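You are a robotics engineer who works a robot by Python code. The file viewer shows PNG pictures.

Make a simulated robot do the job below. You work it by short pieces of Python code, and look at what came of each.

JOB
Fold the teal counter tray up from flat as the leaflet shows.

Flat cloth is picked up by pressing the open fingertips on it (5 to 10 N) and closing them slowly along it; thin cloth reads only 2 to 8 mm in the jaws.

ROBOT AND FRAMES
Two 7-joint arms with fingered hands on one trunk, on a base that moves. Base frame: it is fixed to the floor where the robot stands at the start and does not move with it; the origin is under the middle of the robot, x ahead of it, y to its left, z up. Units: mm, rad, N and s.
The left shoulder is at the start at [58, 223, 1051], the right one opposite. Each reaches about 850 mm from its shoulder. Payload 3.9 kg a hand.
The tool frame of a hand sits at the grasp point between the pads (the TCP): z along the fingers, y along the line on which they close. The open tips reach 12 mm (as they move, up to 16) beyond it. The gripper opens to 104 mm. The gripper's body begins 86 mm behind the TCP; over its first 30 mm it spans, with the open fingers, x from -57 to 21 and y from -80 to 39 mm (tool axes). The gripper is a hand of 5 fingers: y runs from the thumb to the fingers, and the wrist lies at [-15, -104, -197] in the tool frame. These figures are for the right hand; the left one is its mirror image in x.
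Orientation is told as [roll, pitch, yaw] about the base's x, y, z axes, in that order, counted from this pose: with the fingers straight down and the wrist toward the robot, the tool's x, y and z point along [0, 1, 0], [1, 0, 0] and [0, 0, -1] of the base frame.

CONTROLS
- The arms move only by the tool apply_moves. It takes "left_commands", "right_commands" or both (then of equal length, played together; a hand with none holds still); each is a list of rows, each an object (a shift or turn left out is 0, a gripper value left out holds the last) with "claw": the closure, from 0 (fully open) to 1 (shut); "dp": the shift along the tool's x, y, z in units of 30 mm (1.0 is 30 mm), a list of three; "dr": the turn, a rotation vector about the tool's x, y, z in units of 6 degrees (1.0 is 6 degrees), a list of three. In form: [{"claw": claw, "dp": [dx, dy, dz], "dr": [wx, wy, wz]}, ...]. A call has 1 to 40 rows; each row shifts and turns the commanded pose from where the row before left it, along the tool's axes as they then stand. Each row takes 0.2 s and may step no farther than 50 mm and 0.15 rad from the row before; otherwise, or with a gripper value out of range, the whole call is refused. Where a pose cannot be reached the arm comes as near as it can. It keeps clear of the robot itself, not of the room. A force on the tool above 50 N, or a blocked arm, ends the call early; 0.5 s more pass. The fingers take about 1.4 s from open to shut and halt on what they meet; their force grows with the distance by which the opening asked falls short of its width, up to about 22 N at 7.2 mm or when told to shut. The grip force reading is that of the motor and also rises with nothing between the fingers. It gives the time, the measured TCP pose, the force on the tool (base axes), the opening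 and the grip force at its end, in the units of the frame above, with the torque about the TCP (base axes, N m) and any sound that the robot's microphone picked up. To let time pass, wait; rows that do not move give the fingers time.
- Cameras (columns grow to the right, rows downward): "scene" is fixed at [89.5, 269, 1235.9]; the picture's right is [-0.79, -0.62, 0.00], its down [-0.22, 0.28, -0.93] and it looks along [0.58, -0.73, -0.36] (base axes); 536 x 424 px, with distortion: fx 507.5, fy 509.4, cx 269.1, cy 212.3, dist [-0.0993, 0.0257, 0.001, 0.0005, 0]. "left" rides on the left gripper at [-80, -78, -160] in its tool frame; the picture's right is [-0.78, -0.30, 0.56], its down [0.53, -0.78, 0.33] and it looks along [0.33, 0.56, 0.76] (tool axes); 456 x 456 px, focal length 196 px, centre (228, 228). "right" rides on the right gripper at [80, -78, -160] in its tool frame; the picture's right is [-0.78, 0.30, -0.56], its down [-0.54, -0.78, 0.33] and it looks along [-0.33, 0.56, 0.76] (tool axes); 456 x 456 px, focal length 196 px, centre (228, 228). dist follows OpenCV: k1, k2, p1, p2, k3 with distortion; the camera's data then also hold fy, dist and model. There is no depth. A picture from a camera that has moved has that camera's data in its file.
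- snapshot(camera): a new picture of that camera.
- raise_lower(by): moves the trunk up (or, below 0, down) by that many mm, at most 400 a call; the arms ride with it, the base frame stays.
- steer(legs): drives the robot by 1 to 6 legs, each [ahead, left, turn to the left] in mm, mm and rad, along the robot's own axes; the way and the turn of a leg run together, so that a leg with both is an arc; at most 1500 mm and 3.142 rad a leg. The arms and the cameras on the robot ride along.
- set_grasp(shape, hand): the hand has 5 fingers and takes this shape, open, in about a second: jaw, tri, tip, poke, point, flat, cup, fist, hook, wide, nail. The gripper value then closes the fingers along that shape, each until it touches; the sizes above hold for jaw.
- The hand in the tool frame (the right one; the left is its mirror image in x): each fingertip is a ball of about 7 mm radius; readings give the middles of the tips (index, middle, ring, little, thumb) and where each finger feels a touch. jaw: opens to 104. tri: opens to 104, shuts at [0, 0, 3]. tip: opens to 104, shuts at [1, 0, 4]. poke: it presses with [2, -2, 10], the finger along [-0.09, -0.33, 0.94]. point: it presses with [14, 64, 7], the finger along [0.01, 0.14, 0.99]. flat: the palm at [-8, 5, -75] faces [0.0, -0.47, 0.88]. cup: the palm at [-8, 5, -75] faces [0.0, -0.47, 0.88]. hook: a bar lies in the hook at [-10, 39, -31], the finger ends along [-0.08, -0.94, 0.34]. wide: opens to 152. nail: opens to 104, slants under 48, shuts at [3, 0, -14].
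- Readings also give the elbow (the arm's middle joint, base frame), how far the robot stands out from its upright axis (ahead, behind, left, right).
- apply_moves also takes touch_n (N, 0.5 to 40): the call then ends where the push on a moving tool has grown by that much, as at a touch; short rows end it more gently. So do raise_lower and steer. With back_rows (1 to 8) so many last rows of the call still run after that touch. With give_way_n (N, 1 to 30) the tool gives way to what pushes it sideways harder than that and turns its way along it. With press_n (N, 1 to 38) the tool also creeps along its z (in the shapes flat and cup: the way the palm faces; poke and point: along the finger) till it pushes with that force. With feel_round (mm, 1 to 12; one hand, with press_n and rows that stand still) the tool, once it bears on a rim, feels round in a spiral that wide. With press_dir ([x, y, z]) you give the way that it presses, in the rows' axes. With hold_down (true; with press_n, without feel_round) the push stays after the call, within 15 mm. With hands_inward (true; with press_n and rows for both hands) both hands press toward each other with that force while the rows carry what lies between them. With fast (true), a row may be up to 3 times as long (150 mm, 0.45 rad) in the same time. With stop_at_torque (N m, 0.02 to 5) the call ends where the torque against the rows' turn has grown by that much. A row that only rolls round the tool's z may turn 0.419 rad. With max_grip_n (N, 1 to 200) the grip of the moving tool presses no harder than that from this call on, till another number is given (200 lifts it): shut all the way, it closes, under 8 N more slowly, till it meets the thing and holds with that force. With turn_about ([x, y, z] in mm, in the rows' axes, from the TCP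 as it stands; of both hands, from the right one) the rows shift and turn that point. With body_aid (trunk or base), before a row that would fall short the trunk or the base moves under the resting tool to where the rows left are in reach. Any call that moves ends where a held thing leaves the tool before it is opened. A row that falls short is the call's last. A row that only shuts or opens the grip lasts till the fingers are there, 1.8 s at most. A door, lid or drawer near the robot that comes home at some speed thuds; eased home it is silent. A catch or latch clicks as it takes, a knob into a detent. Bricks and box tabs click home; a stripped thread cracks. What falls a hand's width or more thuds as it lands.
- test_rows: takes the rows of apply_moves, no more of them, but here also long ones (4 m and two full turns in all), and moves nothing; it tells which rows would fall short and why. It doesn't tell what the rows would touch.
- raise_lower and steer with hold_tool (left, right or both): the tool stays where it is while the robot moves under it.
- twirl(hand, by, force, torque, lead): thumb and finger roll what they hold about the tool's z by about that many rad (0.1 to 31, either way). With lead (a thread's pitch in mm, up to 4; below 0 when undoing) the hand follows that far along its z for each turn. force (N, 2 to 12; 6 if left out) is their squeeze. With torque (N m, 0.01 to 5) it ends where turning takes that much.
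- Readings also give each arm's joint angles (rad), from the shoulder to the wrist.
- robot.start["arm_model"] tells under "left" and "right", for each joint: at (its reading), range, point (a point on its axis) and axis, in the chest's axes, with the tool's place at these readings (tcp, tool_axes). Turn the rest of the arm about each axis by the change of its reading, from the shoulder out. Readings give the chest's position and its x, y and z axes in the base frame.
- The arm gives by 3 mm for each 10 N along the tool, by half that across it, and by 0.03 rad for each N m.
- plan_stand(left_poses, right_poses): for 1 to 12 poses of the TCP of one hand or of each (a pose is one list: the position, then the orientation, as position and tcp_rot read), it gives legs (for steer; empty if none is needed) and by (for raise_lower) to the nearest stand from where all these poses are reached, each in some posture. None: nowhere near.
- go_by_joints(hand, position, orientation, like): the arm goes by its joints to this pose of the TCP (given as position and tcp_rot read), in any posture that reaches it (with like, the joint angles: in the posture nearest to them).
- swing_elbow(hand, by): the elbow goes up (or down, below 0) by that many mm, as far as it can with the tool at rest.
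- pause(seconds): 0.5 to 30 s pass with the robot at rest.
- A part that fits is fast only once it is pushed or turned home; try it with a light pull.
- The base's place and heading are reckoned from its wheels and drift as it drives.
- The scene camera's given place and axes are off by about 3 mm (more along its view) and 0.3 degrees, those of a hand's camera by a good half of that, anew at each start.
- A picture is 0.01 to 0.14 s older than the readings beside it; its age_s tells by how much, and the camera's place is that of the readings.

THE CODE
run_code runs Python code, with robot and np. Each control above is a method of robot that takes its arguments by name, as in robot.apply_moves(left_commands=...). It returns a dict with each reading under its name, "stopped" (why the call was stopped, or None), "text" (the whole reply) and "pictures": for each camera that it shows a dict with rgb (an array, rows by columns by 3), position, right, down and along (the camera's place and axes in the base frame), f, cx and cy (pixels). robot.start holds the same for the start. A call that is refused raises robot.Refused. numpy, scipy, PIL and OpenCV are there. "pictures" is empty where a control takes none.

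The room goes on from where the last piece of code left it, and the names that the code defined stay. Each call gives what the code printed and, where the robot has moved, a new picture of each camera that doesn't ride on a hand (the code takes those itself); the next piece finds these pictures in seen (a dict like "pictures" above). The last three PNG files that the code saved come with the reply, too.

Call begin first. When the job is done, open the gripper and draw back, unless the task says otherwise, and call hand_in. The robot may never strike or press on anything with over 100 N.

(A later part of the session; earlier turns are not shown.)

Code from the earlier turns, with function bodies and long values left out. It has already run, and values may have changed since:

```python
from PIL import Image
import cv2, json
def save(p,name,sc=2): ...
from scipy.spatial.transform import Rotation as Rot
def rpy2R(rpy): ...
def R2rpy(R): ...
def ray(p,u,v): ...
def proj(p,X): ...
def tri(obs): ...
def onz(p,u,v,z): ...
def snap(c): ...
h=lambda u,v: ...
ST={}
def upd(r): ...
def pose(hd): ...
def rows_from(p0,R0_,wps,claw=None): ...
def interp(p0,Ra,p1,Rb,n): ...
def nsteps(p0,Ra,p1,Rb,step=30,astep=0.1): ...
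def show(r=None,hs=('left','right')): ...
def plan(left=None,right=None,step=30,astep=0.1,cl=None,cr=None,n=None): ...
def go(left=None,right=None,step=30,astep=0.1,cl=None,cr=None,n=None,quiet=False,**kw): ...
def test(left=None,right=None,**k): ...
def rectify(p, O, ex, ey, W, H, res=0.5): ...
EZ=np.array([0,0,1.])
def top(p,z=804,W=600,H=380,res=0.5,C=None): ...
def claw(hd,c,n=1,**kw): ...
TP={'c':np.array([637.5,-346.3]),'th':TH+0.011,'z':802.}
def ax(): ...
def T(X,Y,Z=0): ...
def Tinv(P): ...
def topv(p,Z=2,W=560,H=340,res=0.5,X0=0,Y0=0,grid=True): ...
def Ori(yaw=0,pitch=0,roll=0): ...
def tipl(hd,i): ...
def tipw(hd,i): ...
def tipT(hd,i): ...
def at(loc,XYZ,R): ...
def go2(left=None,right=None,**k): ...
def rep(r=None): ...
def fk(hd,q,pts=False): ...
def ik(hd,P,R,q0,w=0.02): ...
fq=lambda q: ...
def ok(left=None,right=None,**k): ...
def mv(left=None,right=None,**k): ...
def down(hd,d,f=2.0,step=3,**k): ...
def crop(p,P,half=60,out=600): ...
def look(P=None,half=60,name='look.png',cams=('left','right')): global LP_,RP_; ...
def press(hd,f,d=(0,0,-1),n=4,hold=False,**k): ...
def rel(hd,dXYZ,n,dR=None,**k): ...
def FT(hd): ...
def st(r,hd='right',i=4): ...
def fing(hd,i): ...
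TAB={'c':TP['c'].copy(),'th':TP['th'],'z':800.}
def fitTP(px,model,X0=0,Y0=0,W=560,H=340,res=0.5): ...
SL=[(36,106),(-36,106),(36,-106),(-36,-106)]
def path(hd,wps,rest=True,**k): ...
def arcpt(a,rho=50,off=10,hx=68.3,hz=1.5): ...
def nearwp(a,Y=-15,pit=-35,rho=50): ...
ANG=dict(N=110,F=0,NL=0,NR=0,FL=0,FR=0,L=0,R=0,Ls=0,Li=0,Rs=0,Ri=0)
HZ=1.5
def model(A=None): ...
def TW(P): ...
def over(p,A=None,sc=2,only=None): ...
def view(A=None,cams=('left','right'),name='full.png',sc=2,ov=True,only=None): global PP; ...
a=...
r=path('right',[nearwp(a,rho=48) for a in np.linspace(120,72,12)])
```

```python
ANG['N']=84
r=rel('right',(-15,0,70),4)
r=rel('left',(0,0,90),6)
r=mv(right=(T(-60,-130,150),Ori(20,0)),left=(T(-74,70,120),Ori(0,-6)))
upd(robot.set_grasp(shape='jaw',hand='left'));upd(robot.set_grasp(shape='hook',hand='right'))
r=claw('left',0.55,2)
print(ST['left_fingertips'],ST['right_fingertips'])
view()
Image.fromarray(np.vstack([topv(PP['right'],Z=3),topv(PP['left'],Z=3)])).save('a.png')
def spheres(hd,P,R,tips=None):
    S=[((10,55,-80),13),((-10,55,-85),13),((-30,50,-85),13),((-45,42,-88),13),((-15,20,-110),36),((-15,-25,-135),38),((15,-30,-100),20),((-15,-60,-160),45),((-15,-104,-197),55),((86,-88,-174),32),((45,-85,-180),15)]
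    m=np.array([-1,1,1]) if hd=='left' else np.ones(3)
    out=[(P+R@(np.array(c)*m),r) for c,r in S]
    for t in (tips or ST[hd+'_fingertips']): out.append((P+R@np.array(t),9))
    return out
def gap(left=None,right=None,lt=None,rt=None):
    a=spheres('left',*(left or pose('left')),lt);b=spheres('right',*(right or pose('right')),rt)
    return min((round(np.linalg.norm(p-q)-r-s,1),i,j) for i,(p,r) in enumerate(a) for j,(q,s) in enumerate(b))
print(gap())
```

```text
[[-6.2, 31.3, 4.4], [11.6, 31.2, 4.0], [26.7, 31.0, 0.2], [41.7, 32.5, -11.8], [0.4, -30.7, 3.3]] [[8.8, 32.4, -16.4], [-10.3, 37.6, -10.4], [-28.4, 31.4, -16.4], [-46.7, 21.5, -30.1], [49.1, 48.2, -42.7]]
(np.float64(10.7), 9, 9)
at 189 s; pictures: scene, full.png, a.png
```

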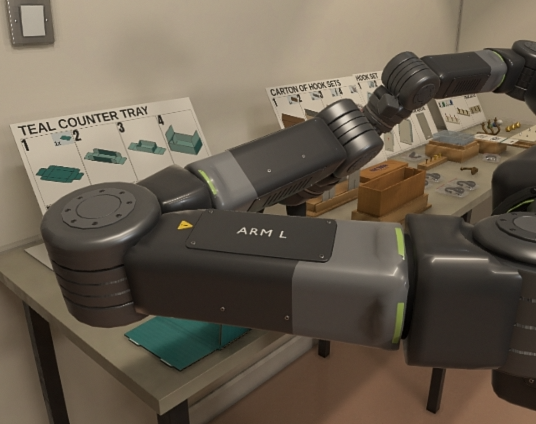

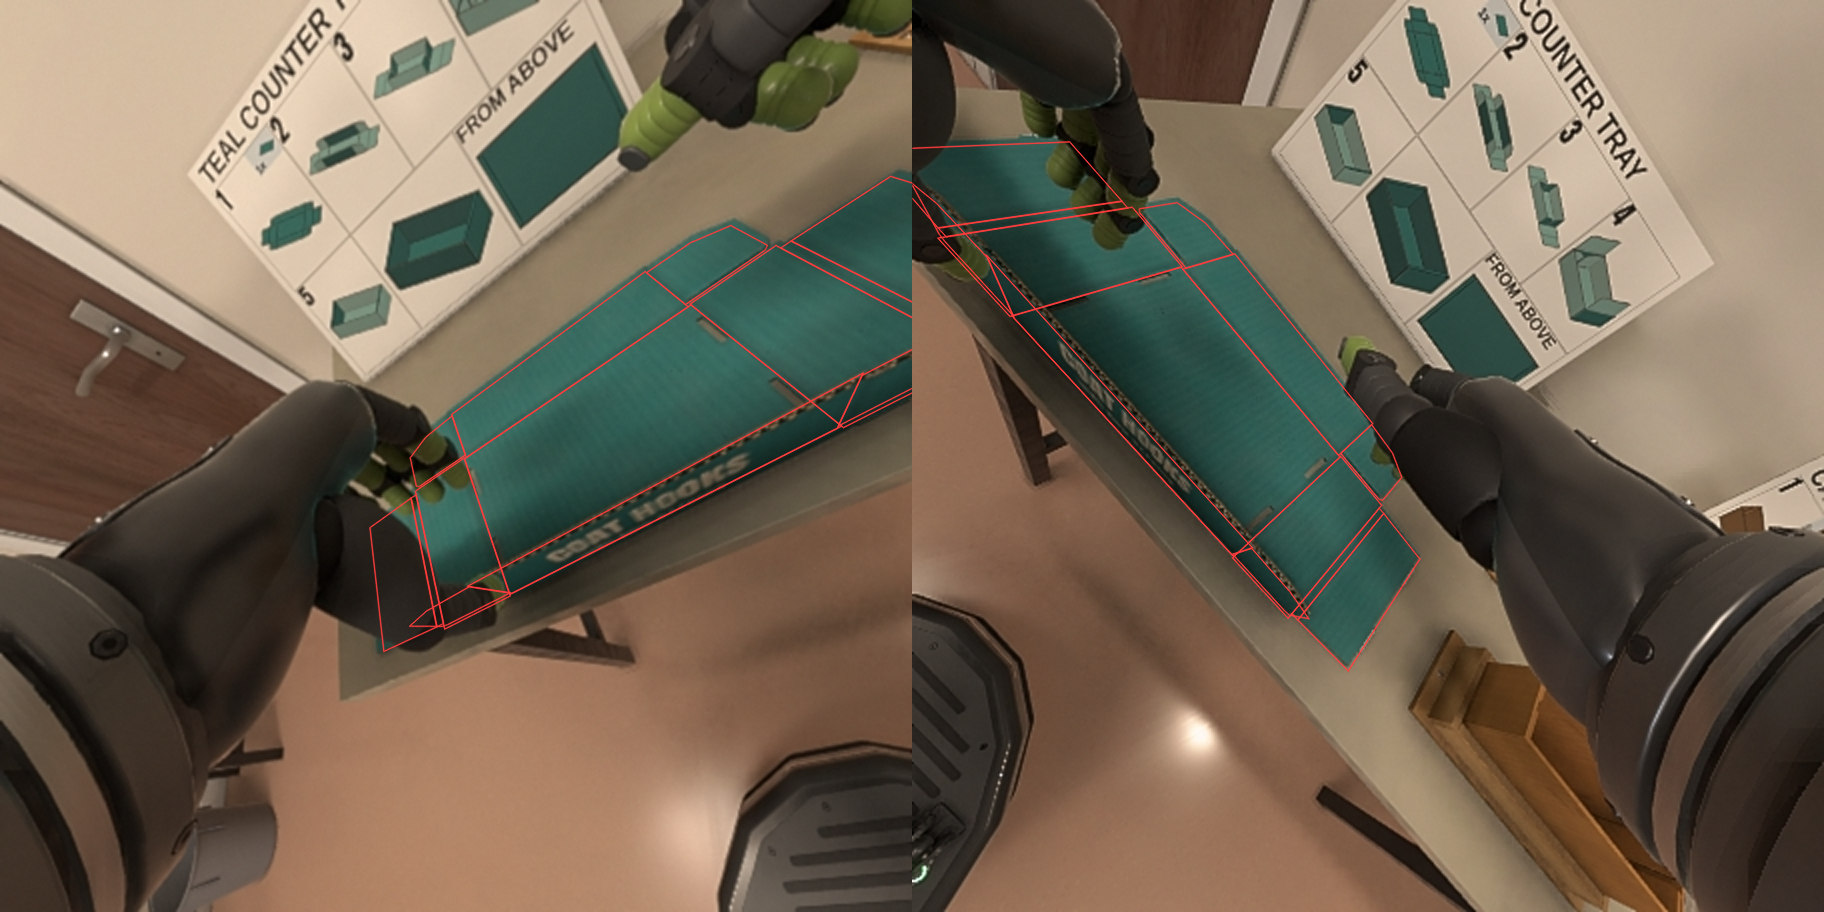

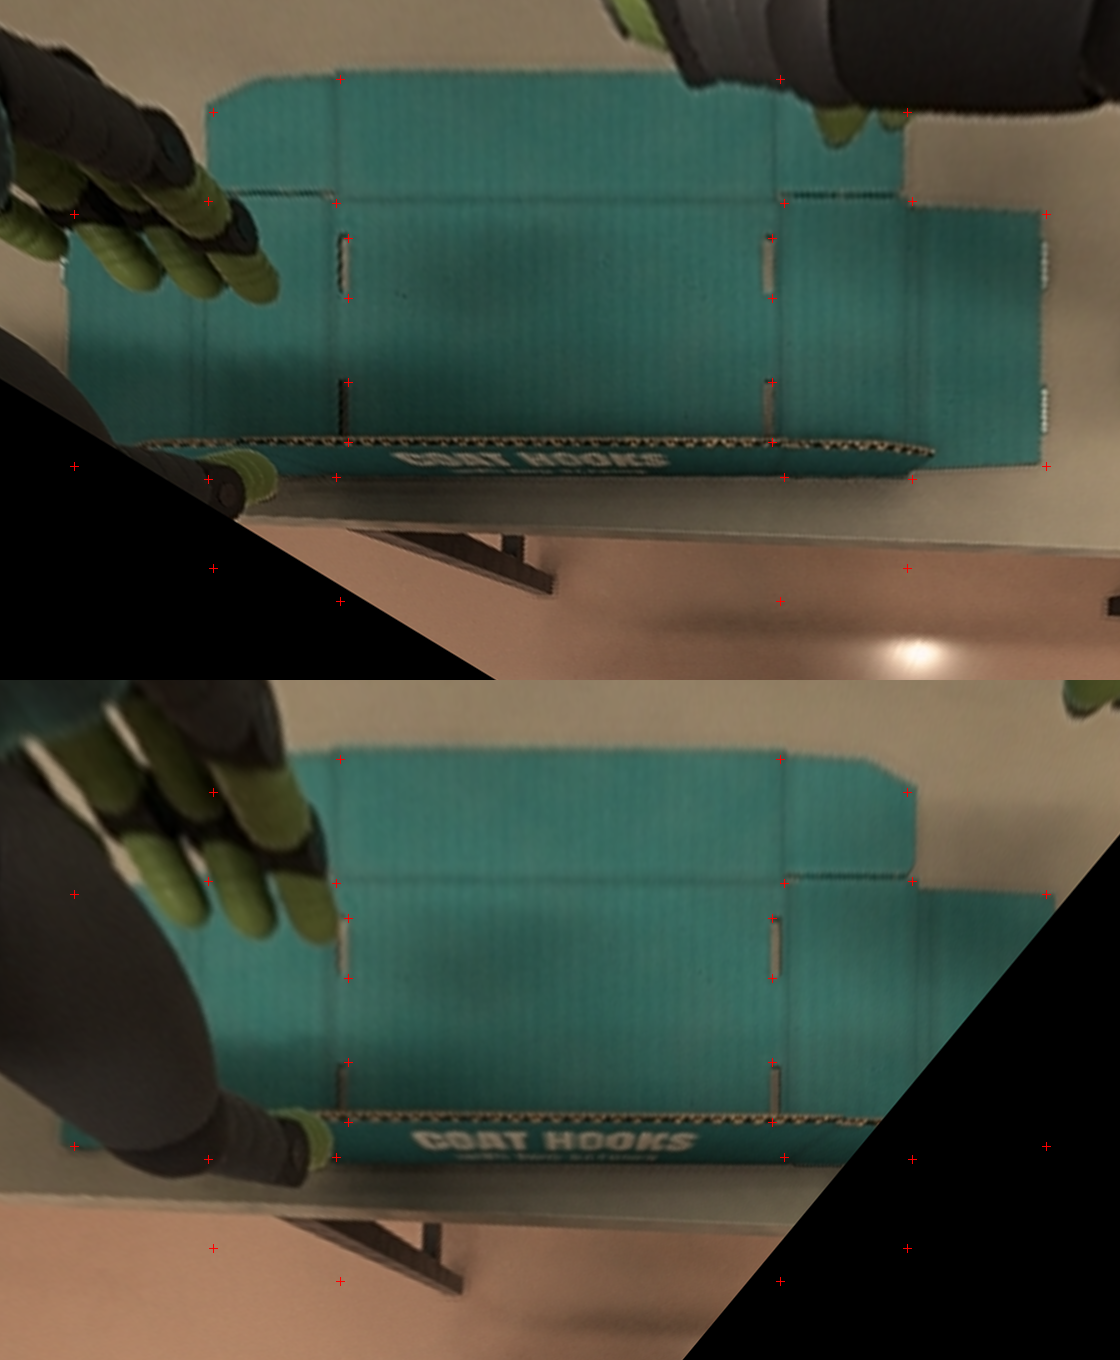

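```python
fitTP([(343,263),(343,409),(768,265),(769,410)],SL)
def pathgap(left=None,right=None):
    L0_=pose('left');R0p=pose('right')
    a=interp(*L0_,*left,8) if left is not None else [L0_]*8
    b=interp(*R0p,*right,8) if right is not None else [R0p]*8
    return min(gap(x,y) for x,y in zip(a,b))
def mv(left=None,right=None,mingap=0,**k):
    kk={a:k[a] for a in('step','astep','n') if a in k}
    g=pathgap(left,right)
    if g[0]<mingap and g[0]<gap()[0]-1: raise RuntimeError(f'hands too close {g}')
    if not ok(left,right,**kk): raise RuntimeError('not in reach')
    return go2(left,right,**k)
RM=tipl('right',1)
r=mv(right=at(RM,(160,-70,130),Ori(25,10)))
r=mv(right=at(RM,(160,-70,13),Ori(25,10)),step=20);rep(r);print([tipT('right',i) for i in range(5)])
r=mv(left=(T(-73.5,45,45),Ori(0,-6)),step=15);print(gap())
r=claw('left',0.85,2,max_grip_n=14);r=claw('left',1.0,3);rep(r);print(ST['left_finger_force'],ST['left_fingertips'])
view()
```

```text
shift [1.6 2.1] rot deg -0.16 res [0.7 0.5 0.2 0.8]
  left idx [-43.8  61.3 119.5] thb [-105.6   67.8  114.1] F [-0.5  1.4  0.2] w 46.9 {}
  right idx [148.4 -55.4  19.1] thb [150.  -10.5  42.5] F [ 0.3 -0.5  0.8] w 40.3 {}
[array([148.4, -55.4,  19.1]), array([160.1, -71. ,  12.1]), array([163.1, -89.6,  19. ]), array([ 164.1, -109.4,   34.1]), array([150. , -10.5,  42.5])]
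(np.float64(61.5), 0, 9)
  left idx [-65.4  37.9  41.8] thb [-78.9  43.8  42.3] F [ 0.2 -0.3 -0.3] w 0.8 {'left_touch': [[-6.0, 1.6, 3.4], [9.8, 1.3, 3.5], [26.5, -0.9, -0.2], None, [-0.8, -0.9, 2.0]]}
  right idx [148.3 -55.3  19. ] thb [149.9 -10.4  42.4] F [-0.8 -0.5 -0.3] w 40.3 {}
13.8 [[-5.4, 6.4, 3.7], [10.7, 6.3, 3.7], [28.7, 4.4, 0.0], [41.1, 3.8, -11.8], [0.6, -6.9, 1.7]]
at 200 s; pictures: scene, full.png
```

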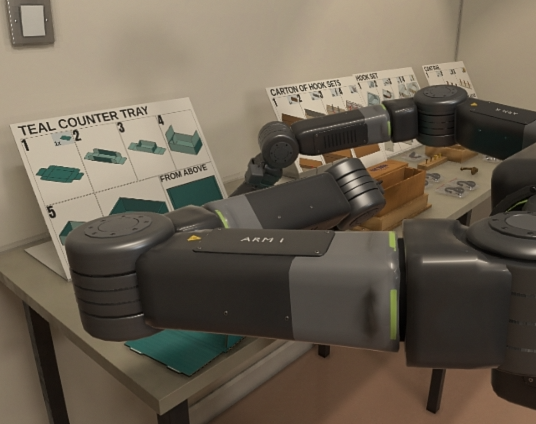

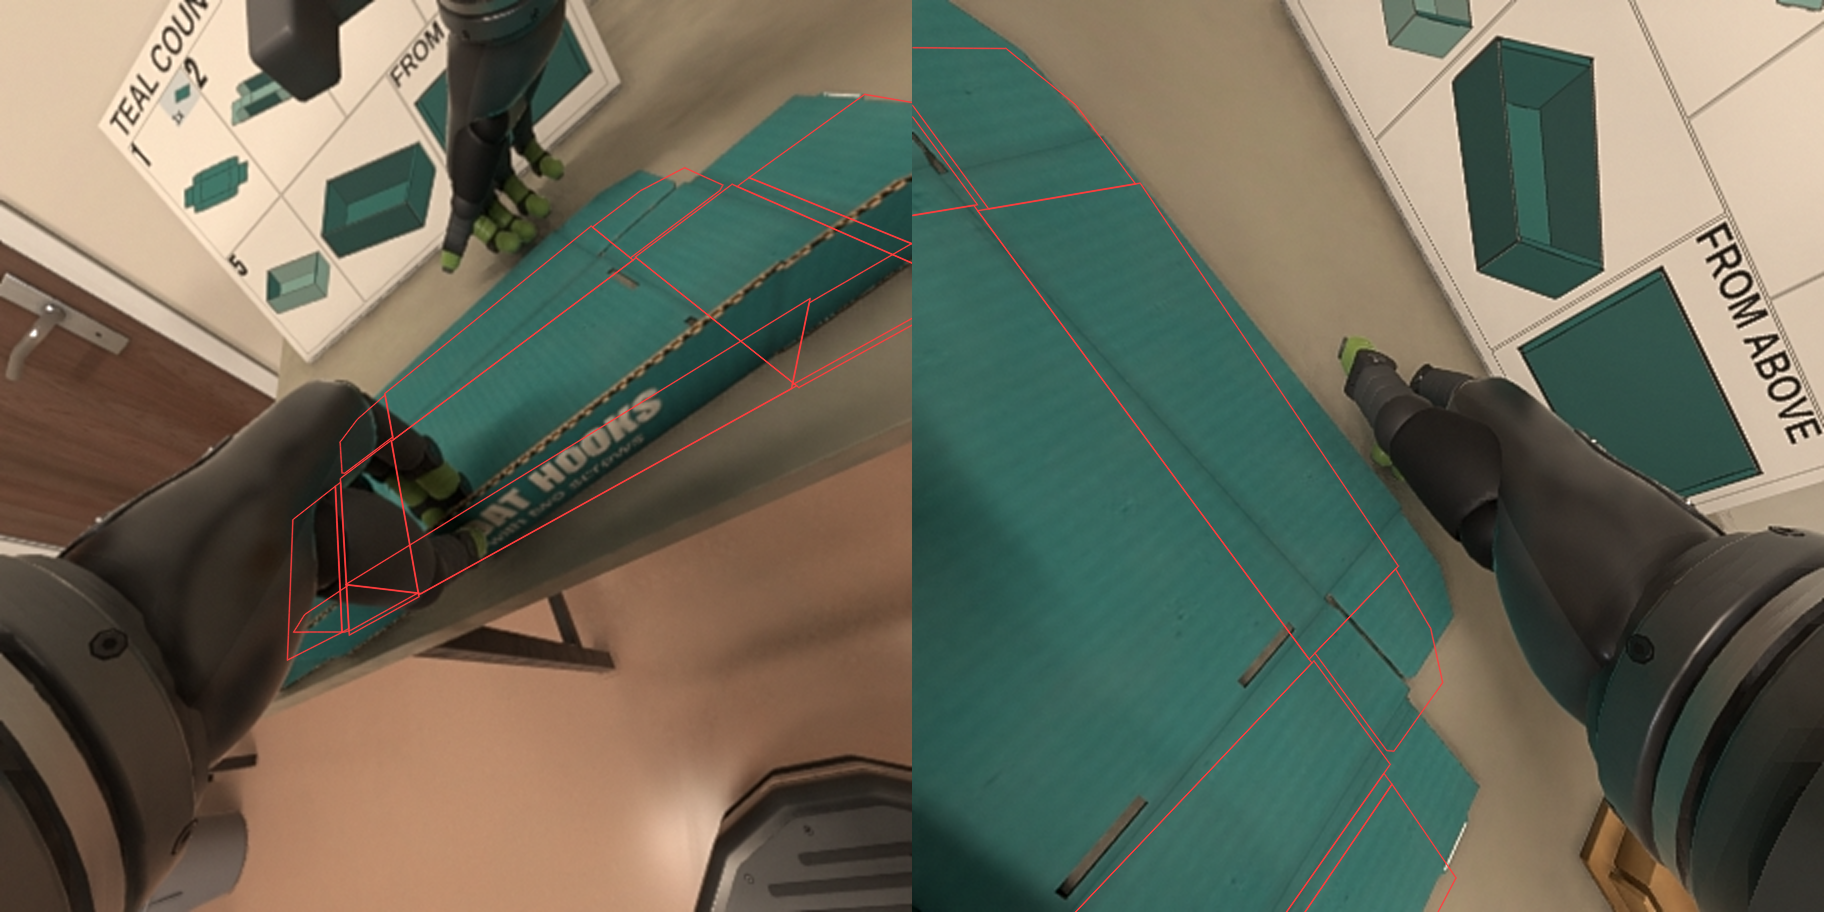

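```python
P,R=pose('left')
r=go(left=(P,Rot.from_euler('z',-6,degrees=True).as_matrix()@R),n=4,quiet=True);rep(r)
view()
Image.fromarray(np.vstack([topv(PP['right'],Z=4),topv(PP['left'],Z=4)])).save('a.png')
```

```text
left idx [-68.7  37.5  42.8] thb [-80.2  42.8  42.4] F [-0.1  0.6 -0.4] w 0.8 {'left_touch': [[-6.5, 2.5, 3.9], [9.4, 0.5, 2.0], [26.7, -1.7, 0.0], None, [0.4, -1.5, 2.6]]}
  right idx [148.4 -55.3  18.9] thb [150.  -10.4  42.3] F [-0.3 -0.7  0.8] w 40.3 {}
at 201 s; pictures: scene, full.png, a.png
```

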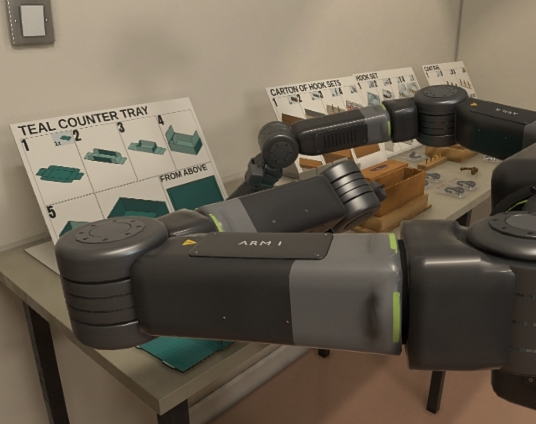

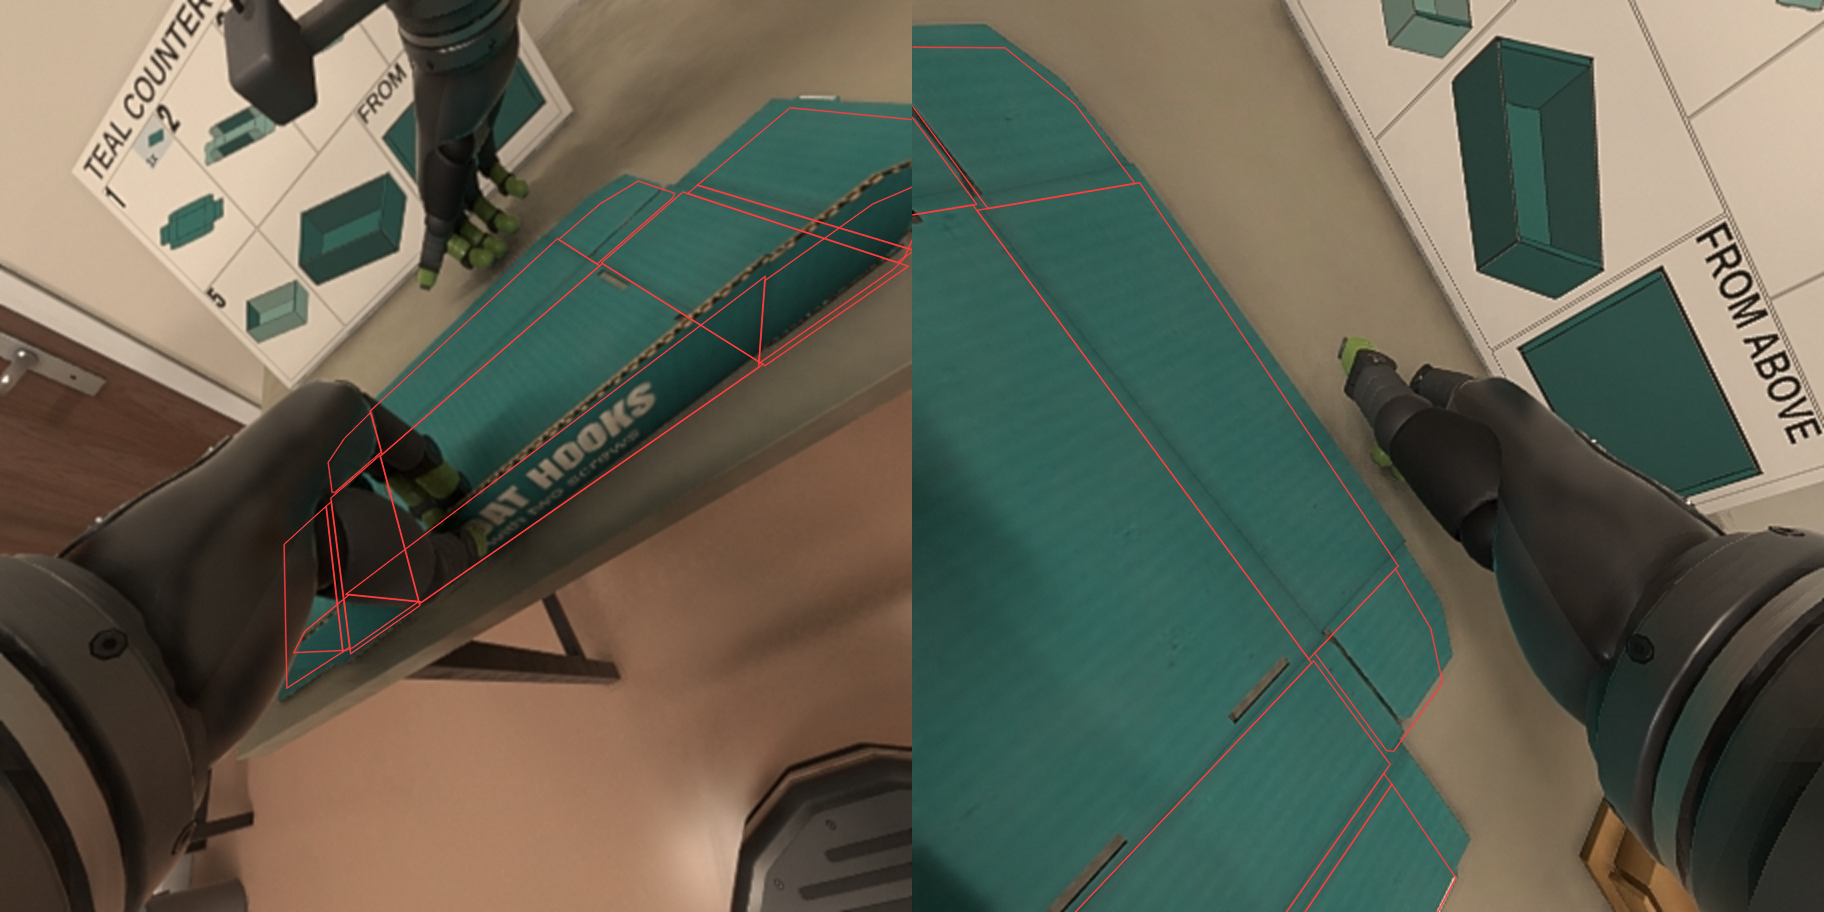

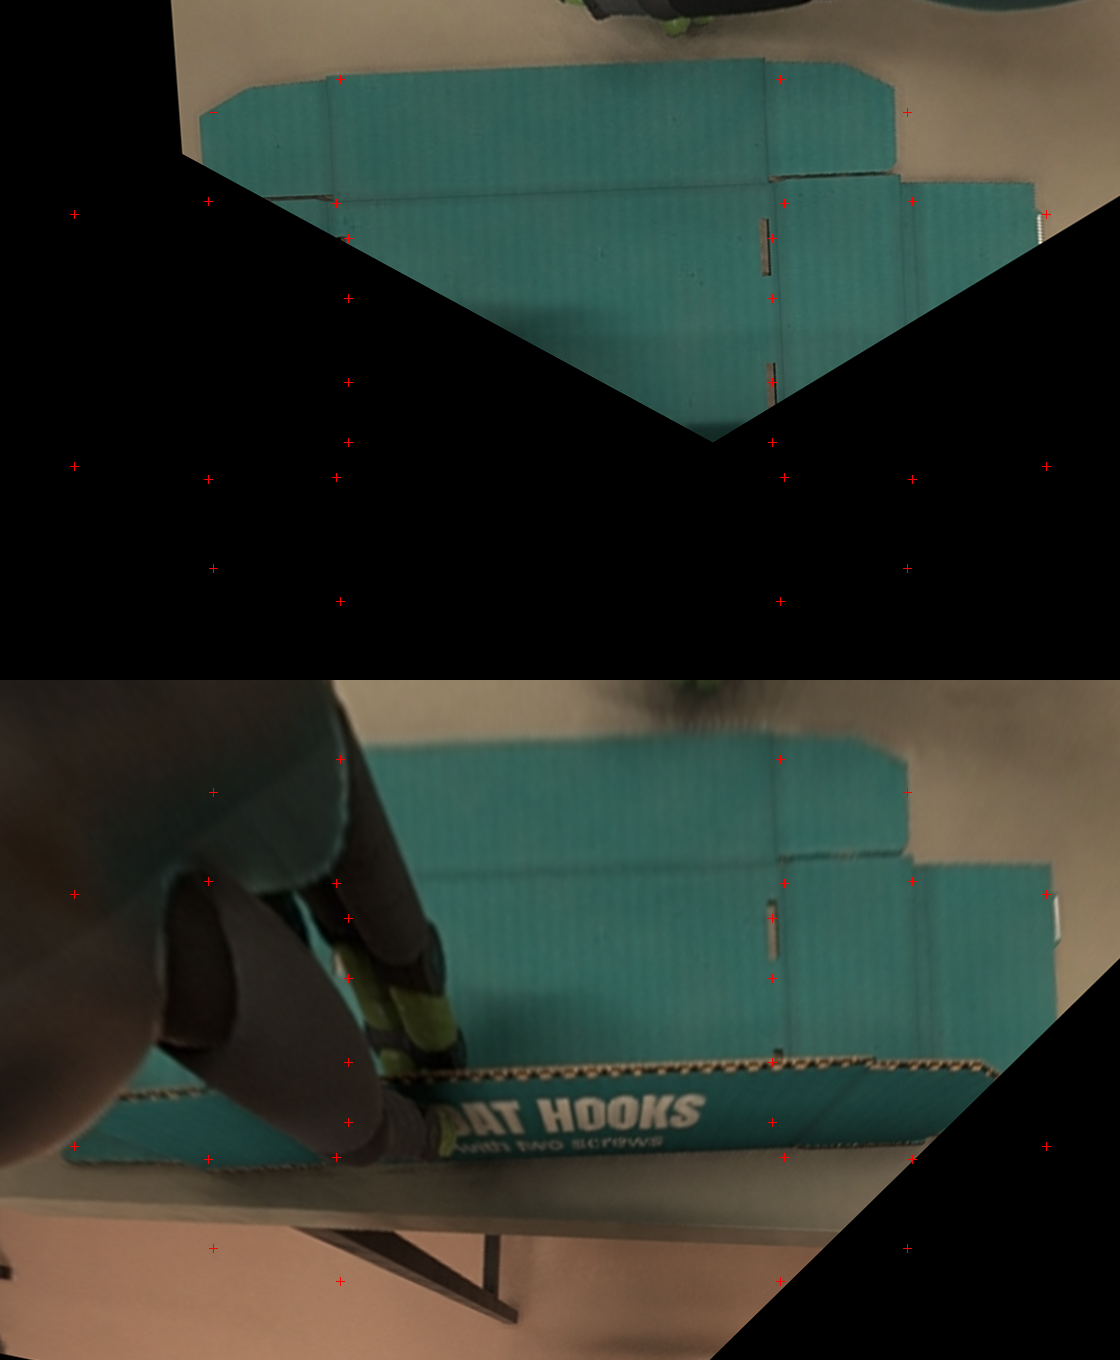

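```python
fitTP([(327,76),(764,58),(766,247)],[(130.5,110),(130.5,-110),(36,-106)])
def turn_about(hd,pt,axis,deg,n,dP=(0,0,0),**k):
    P,R=pose(hd);wps=[]
    for i in range(1,n+1):
        Q=Rot.from_rotvec(np.array(axis,float)*np.radians(deg)*i/n).as_matrix()
        wps.append((pt+Q@(P-pt)+np.array(dP)*i/n,Q@R))
    return path(hd,wps,**k)
dth=np.degrees(TAB['th']-TP['th']);print(dth)
P,R=pose('left');r=turn_about('left',P,EZ,dth,3)
Q=Rot.from_euler('z',dth,degrees=True).as_matrix();TP['c']=(P+Q@(T(0,0,0)-P))[:2];TP['th']+=np.radians(dth)
p=snap('right');Image.fromarray(topv(p,Z=4)).save('a.png')
ex,ey=ax()
r=turn_about('left',T(-70,0,0),ey,-22,8,dP=(0,0,-1));st(r,'left')
view(ov=False)
```

```text
shift [6.1 1.6] rot deg 2.41 res [0.5 0.8 0.3]
-4.488342281329151
left tip [-97.7  45.4  35.8] loc [-0.1 -5.5  3.1] F [-1.5  1.3  5. ] touch [[-6.6, 3.8, 4.2], [9.7, 0.8, 3.0], [26.0, -1.6, -1.1], None, [1.4, -0.7, 3.2]]
at 205 s; pictures: scene, a.png, full.png
```

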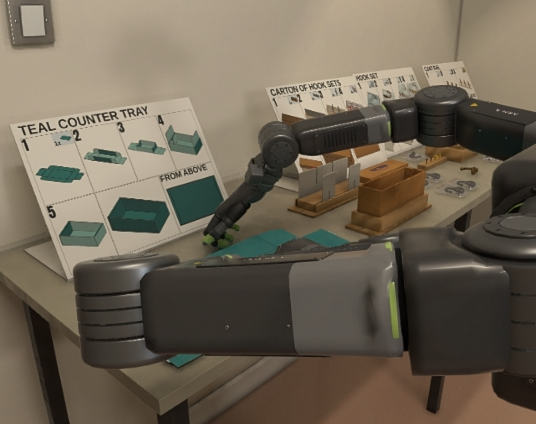

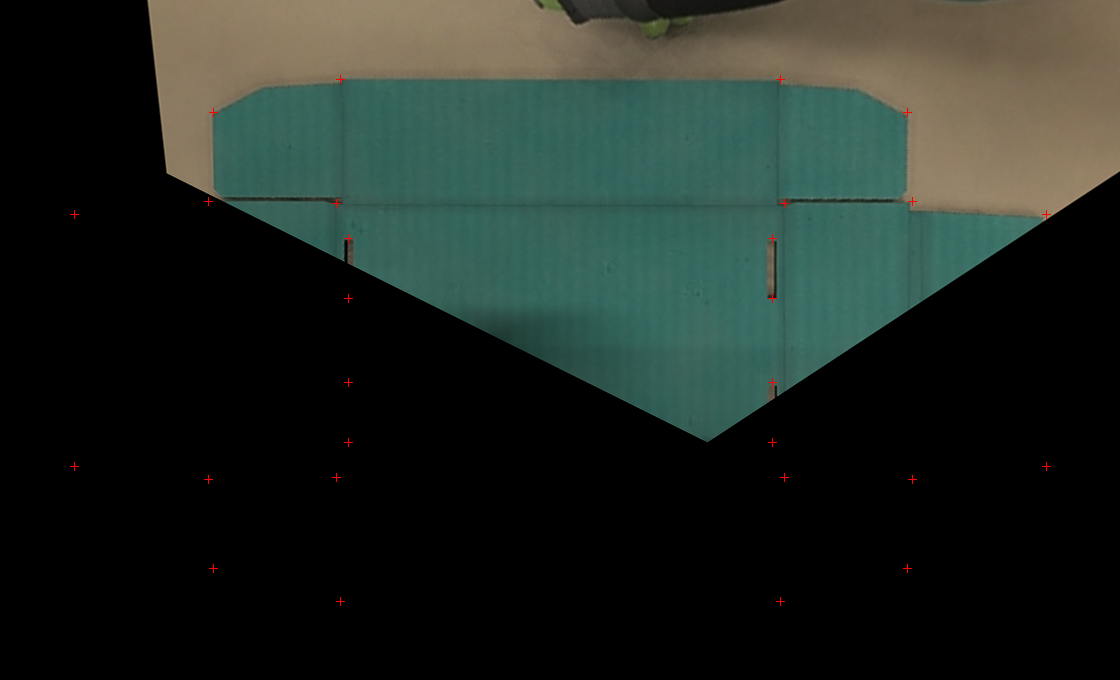

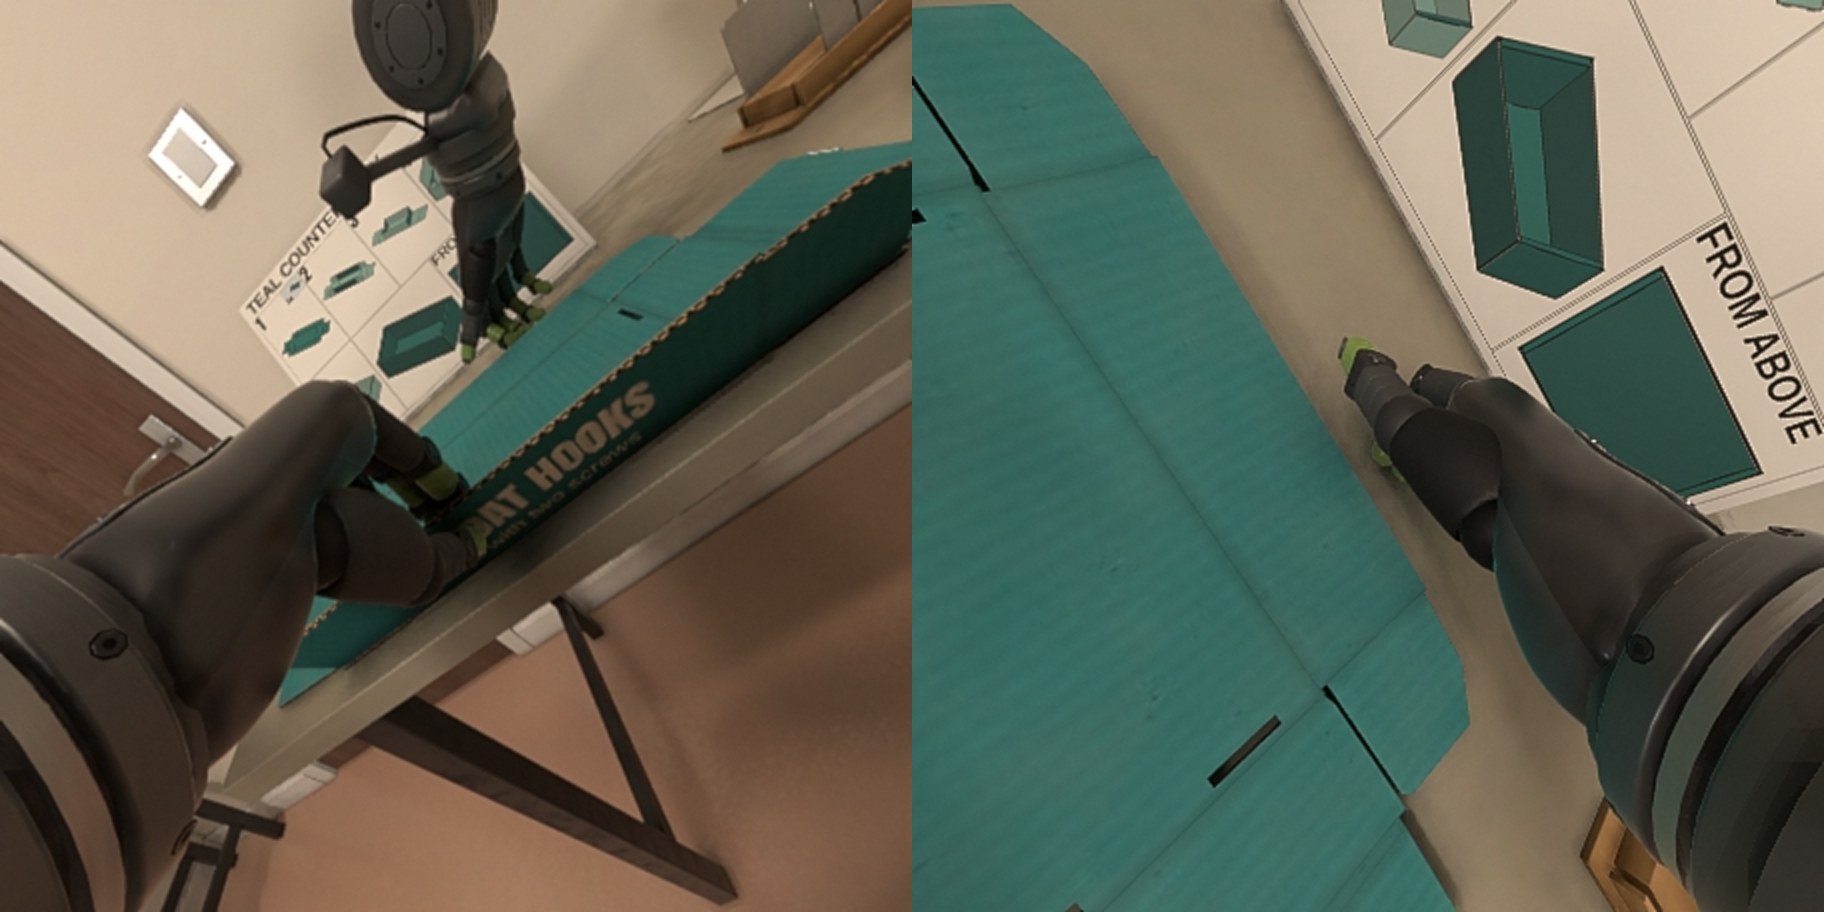

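```python
def px(c,u,v,cams=('left','right')):
    off=0
    for k in cams:
        if k==c: break
        off+=PP[k]['rgb'].shape[1]*2
    return ((u-off)/2-.25,v/2-.25)
for zz in(4,15,25,35,45):
    a=Tinv(onz(PP['right'],*px('right',1157,157),800+zz));b=Tinv(onz(PP['right'],*px('right',1425,592),800+zz));print(zz,a,b,round(np.linalg.norm(a-b),1))
X,e=tri([(PP['right'],*px('right',1246,751)),(PP['left'],*px('left',630,313))]);print(Tinv(X),e)
```

```text
4 [136.6 127.8   4. ] [ 135.5 -121.     4. ] 248.8
15 [130.7 118.5  15. ] [ 129.7 -114.8   15. ] 233.3
25 [125.4 110.1  25. ] [ 124.4 -109.1   25. ] 219.2
35 [120.  101.6  35. ] [ 119.1 -103.5   35. ] 205.1
45 [114.7  93.2  45. ] [113.8 -97.8  45. ] 191.0
[  31.4 -108.1   14. ] [1.9 1.9]
at 205 s; pictures: none, as the robot has not moved
```

```python
ex,ey=ax()
r=turn_about('left',T(-72,0,0),ey,-6,3,dP=(0,0,0.3));st(r,'left')
RI=tipl('right',0)
r=mv(right=at(RI,(148,-45,17),Ori(25,10)))
r=go(right=at(RI,(111,-45,17),Ori(25,10)),step=5,touch_n=3,quiet=True);st(r,'right',0);print([tipT('right',i) for i in range(5)])
view(ov=False,name='a.png')
r=turn_about('left',T(-71,0,0),ey,22,8,dP=(0,0,0.5));st(r,'left');st(r,'right',0)
view(ov=False)
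```

```text
left tip [-101.3   42.4   31.6] loc [-1.4 -5.   3.6] F [-1.2  0.8  3.3] touch [[-8.6, 2.9, 4.0], [10.1, 1.0, 3.8], [27.0, -2.3, -1.3], None, [0.6, -1.1, 3.3]]
STOPPED stopped in row 7 (right hand): the force on the tool changed by as much as was asked; the 
right tip [125.6 -44.6  17.3] loc [  8.8  32.4 -16.4] F [ 2.7 -0.8 -0.1] touch [None, None, None, None, [53.5, 43.7, -37.3]]
[array([125.6, -44.6,  17.3]), array([137.4, -60.2,  10.4]), array([140.3, -78.8,  17.4]), array([141.3, -98.5,  32.5]), array([127. ,   0.3,  40.6])]
left tip [-88.5  43.6  42.9] loc [ 0.2 -7.7  2.7] F [-2.3  1.1 -0.2] touch [[-5.7, 1.6, 2.7], [10.5, 0.0, 3.5], [26.1, -0.6, -1.0], [41.8, -1.1, -13.0], [1.7, -1.4, 2.7]]
right tip [125.7 -44.3  17.3] loc [  8.8  32.4 -16.4] F [ 2.  -1.  -0.2] touch [None, None, None, None, [54.3, 42.6, -37.9]]
at 212 s; pictures: scene, a.png, full.png
```

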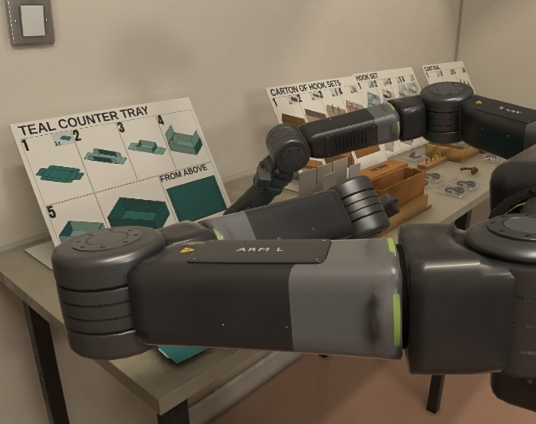

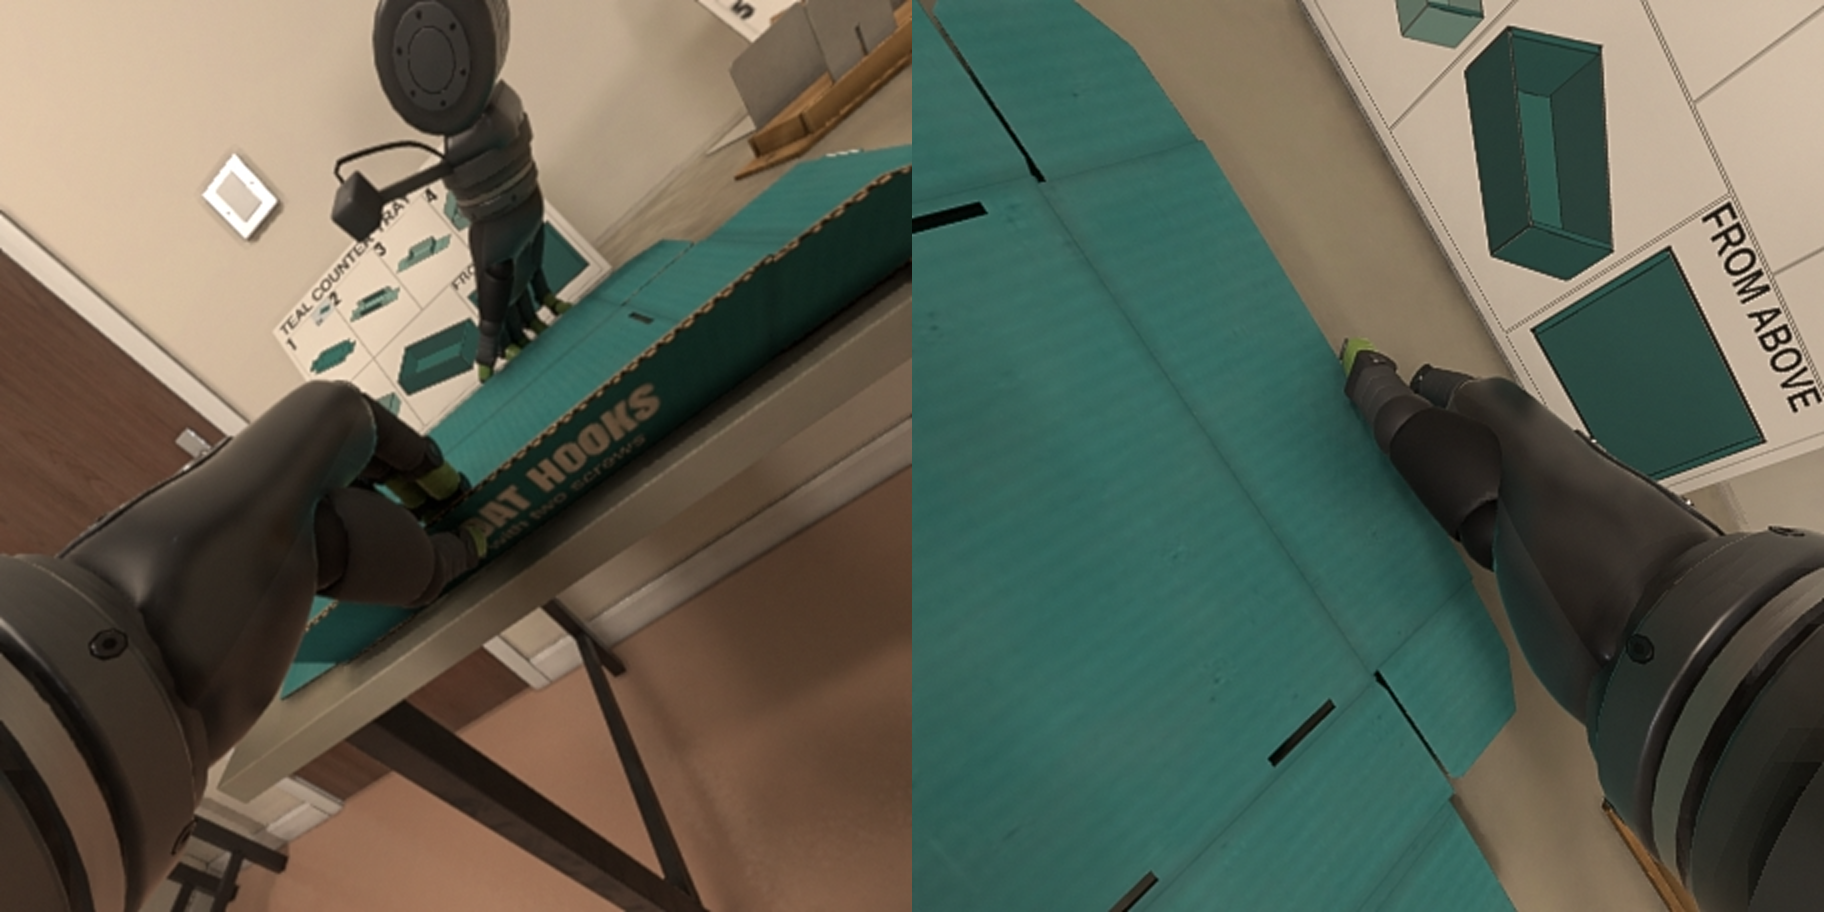

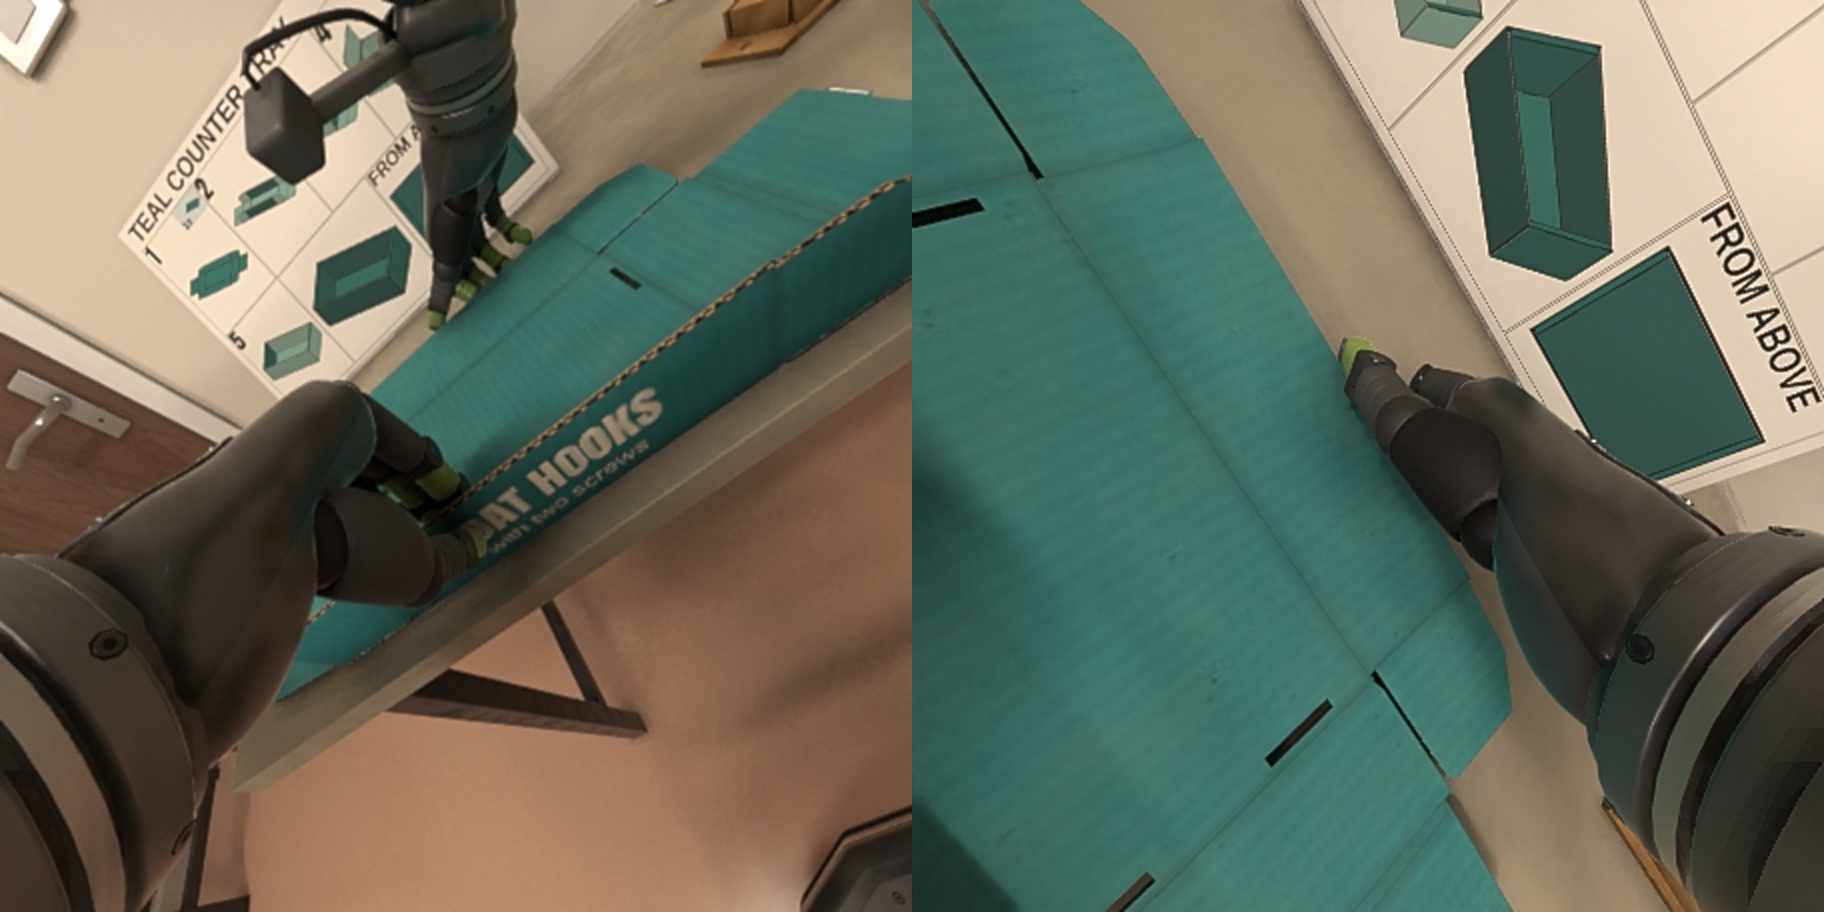

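```python
r=turn_about('left',T(-71,0,0),ey,-21,8,dP=(0,0,-0.5));st(r,'left')
r=rel('right',(14,0,0),3);st(r,'right',0)
PT=[[-14,62,0],[9,-7,-57],[24,-10,-62],[37,-10,-67],[-18,31,-27]]
for ly,lyaw,lp in[(45,-30,8),(50,-40,8),(55,-20,8),(45,-45,10)]:
  for ry,ryaw,rp in[(-65,8,20),(-55,10,25),(-45,10,30)]:
    g=[]
    for a in(15,45,90,128):
        x,z=arcpt(a,47,7.5)
        g.append(gap(at(PT[0],(10,ly,8),Ori(lyaw,lp)),at(RI,(x,ry,max(z,15)),Ori(ryaw,rp)),lt=PT))
    print(ly,lyaw,ry,ryaw,rp,[(float(a),b,c) for a,b,c in g])
```

```text
left tip [-101.9   45.3   34.5] loc [-0.3 -6.3  3. ] F [-1.1  0.7  3.5] touch [[-7.1, 2.8, 3.0], [10.6, 1.2, 4.0], [25.8, -1.2, -1.2], [42.2, -0.7, -13.0], [0.9, -1.2, 2.7]]
right tip [139.6 -44.7  17.3] loc [  8.8  32.4 -16.4] F [ 0.4 -0.5  0.3] touch None
45 -30 -65 8 20 [(54.6, 4, 9), (61.9, 4, 9), (67.1, 5, 9), (54.3, 7, 9)]
45 -30 -55 10 25 [(57.2, 4, 9), (63.9, 4, 9), (67.5, 5, 9), (51.9, 7, 9)]
45 -30 -45 10 30 [(61.6, 4, 9), (67.4, 4, 9), (69.2, 5, 9), (50.9, 7, 9)]
50 -40 -65 8 20 [(56.3, 4, 9), (64.0, 4, 9), (73.3, 5, 9), (66.0, 7, 9)]
50 -40 -55 10 25 [(57.6, 4, 9), (64.8, 4, 9), (71.7, 5, 9), (59.0, 0, 15)]
50 -40 -45 10 30 [(60.5, 4, 9), (66.8, 4, 9), (71.0, 5, 9), (53.5, 0, 15)]
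55 -20 -65 8 20 [(62.4, 4, 9), (68.9, 4, 9), (71.1, 7, 9), (50.9, 9, 9)]
55 -20 -55 10 25 [(64.9, 4, 9), (70.8, 4, 9), (72.5, 5, 9), (54.4, 7, 9)]
55 -20 -45 10 30 [(69.1, 4, 9), (74.1, 4, 9), (75.1, 5, 9), (55.2, 7, 9)]
45 -45 -65 8 20 [(48.6, 4, 9), (57.1, 4, 9), (65.6, 5, 9), (59.0, 7, 9)]
45 -45 -55 10 25 [(49.9, 4, 9), (57.8, 4, 9), (63.3, 5, 9), (52.4, 0, 15)]
45 -45 -45 10 30 [(53.0, 4, 9), (59.9, 4, 9), (61.9, 5, 9), (47.1, 7, 9)]
at 215 s; pictures: scene
```

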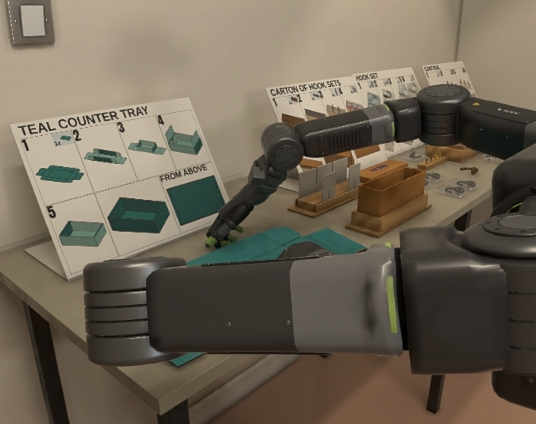

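```python
r=mv(right=at(RI,(142,-38,19),Ori(5,18)));print([tipT('right',i) for i in range(5)],FT('right'),r.get('right_touch'))
r=go(right=at(RI,(110,-38,18),Ori(5,18)),step=4,touch_n=3,quiet=True);st(r,'right',0);print([tipT('right',i) for i in range(5)])
view(ov=False,name='a.png')
if not r.get('stopped'):
    r=turn_about('left',T(-71,0,0),ey,21,8,dP=(0,0,0.5));st(r,'left');st(r,'right',0)
    view(ov=False)
```

```text
[array([143.4, -37.8,  18.2]), array([148.2, -56.6,  10.9]), array([145.8, -75. ,  18.6]), array([142.3, -93.6,  34.7]), array([162.2,   5.7,  37.9])] [ 0.1  0.6 -0.2] None
STOPPED stopped in row 9 (right hand): the force on the tool changed by as much as was asked; the 
right tip [117.7 -37.9  17.6] loc [  8.8  32.4 -16.4] F [ 1.3 -1.1  0.3] touch [None, None, None, [-46.8, 17.3, -28.0], None]
[array([117.7, -37.9,  17.6]), array([122.5, -56.7,  10.3]), array([120.1, -75.1,  18. ]), array([116.6, -93.7,  34.1]), array([136.5,   5.6,  37.3])]
at 219 s; pictures: scene, a.png
```

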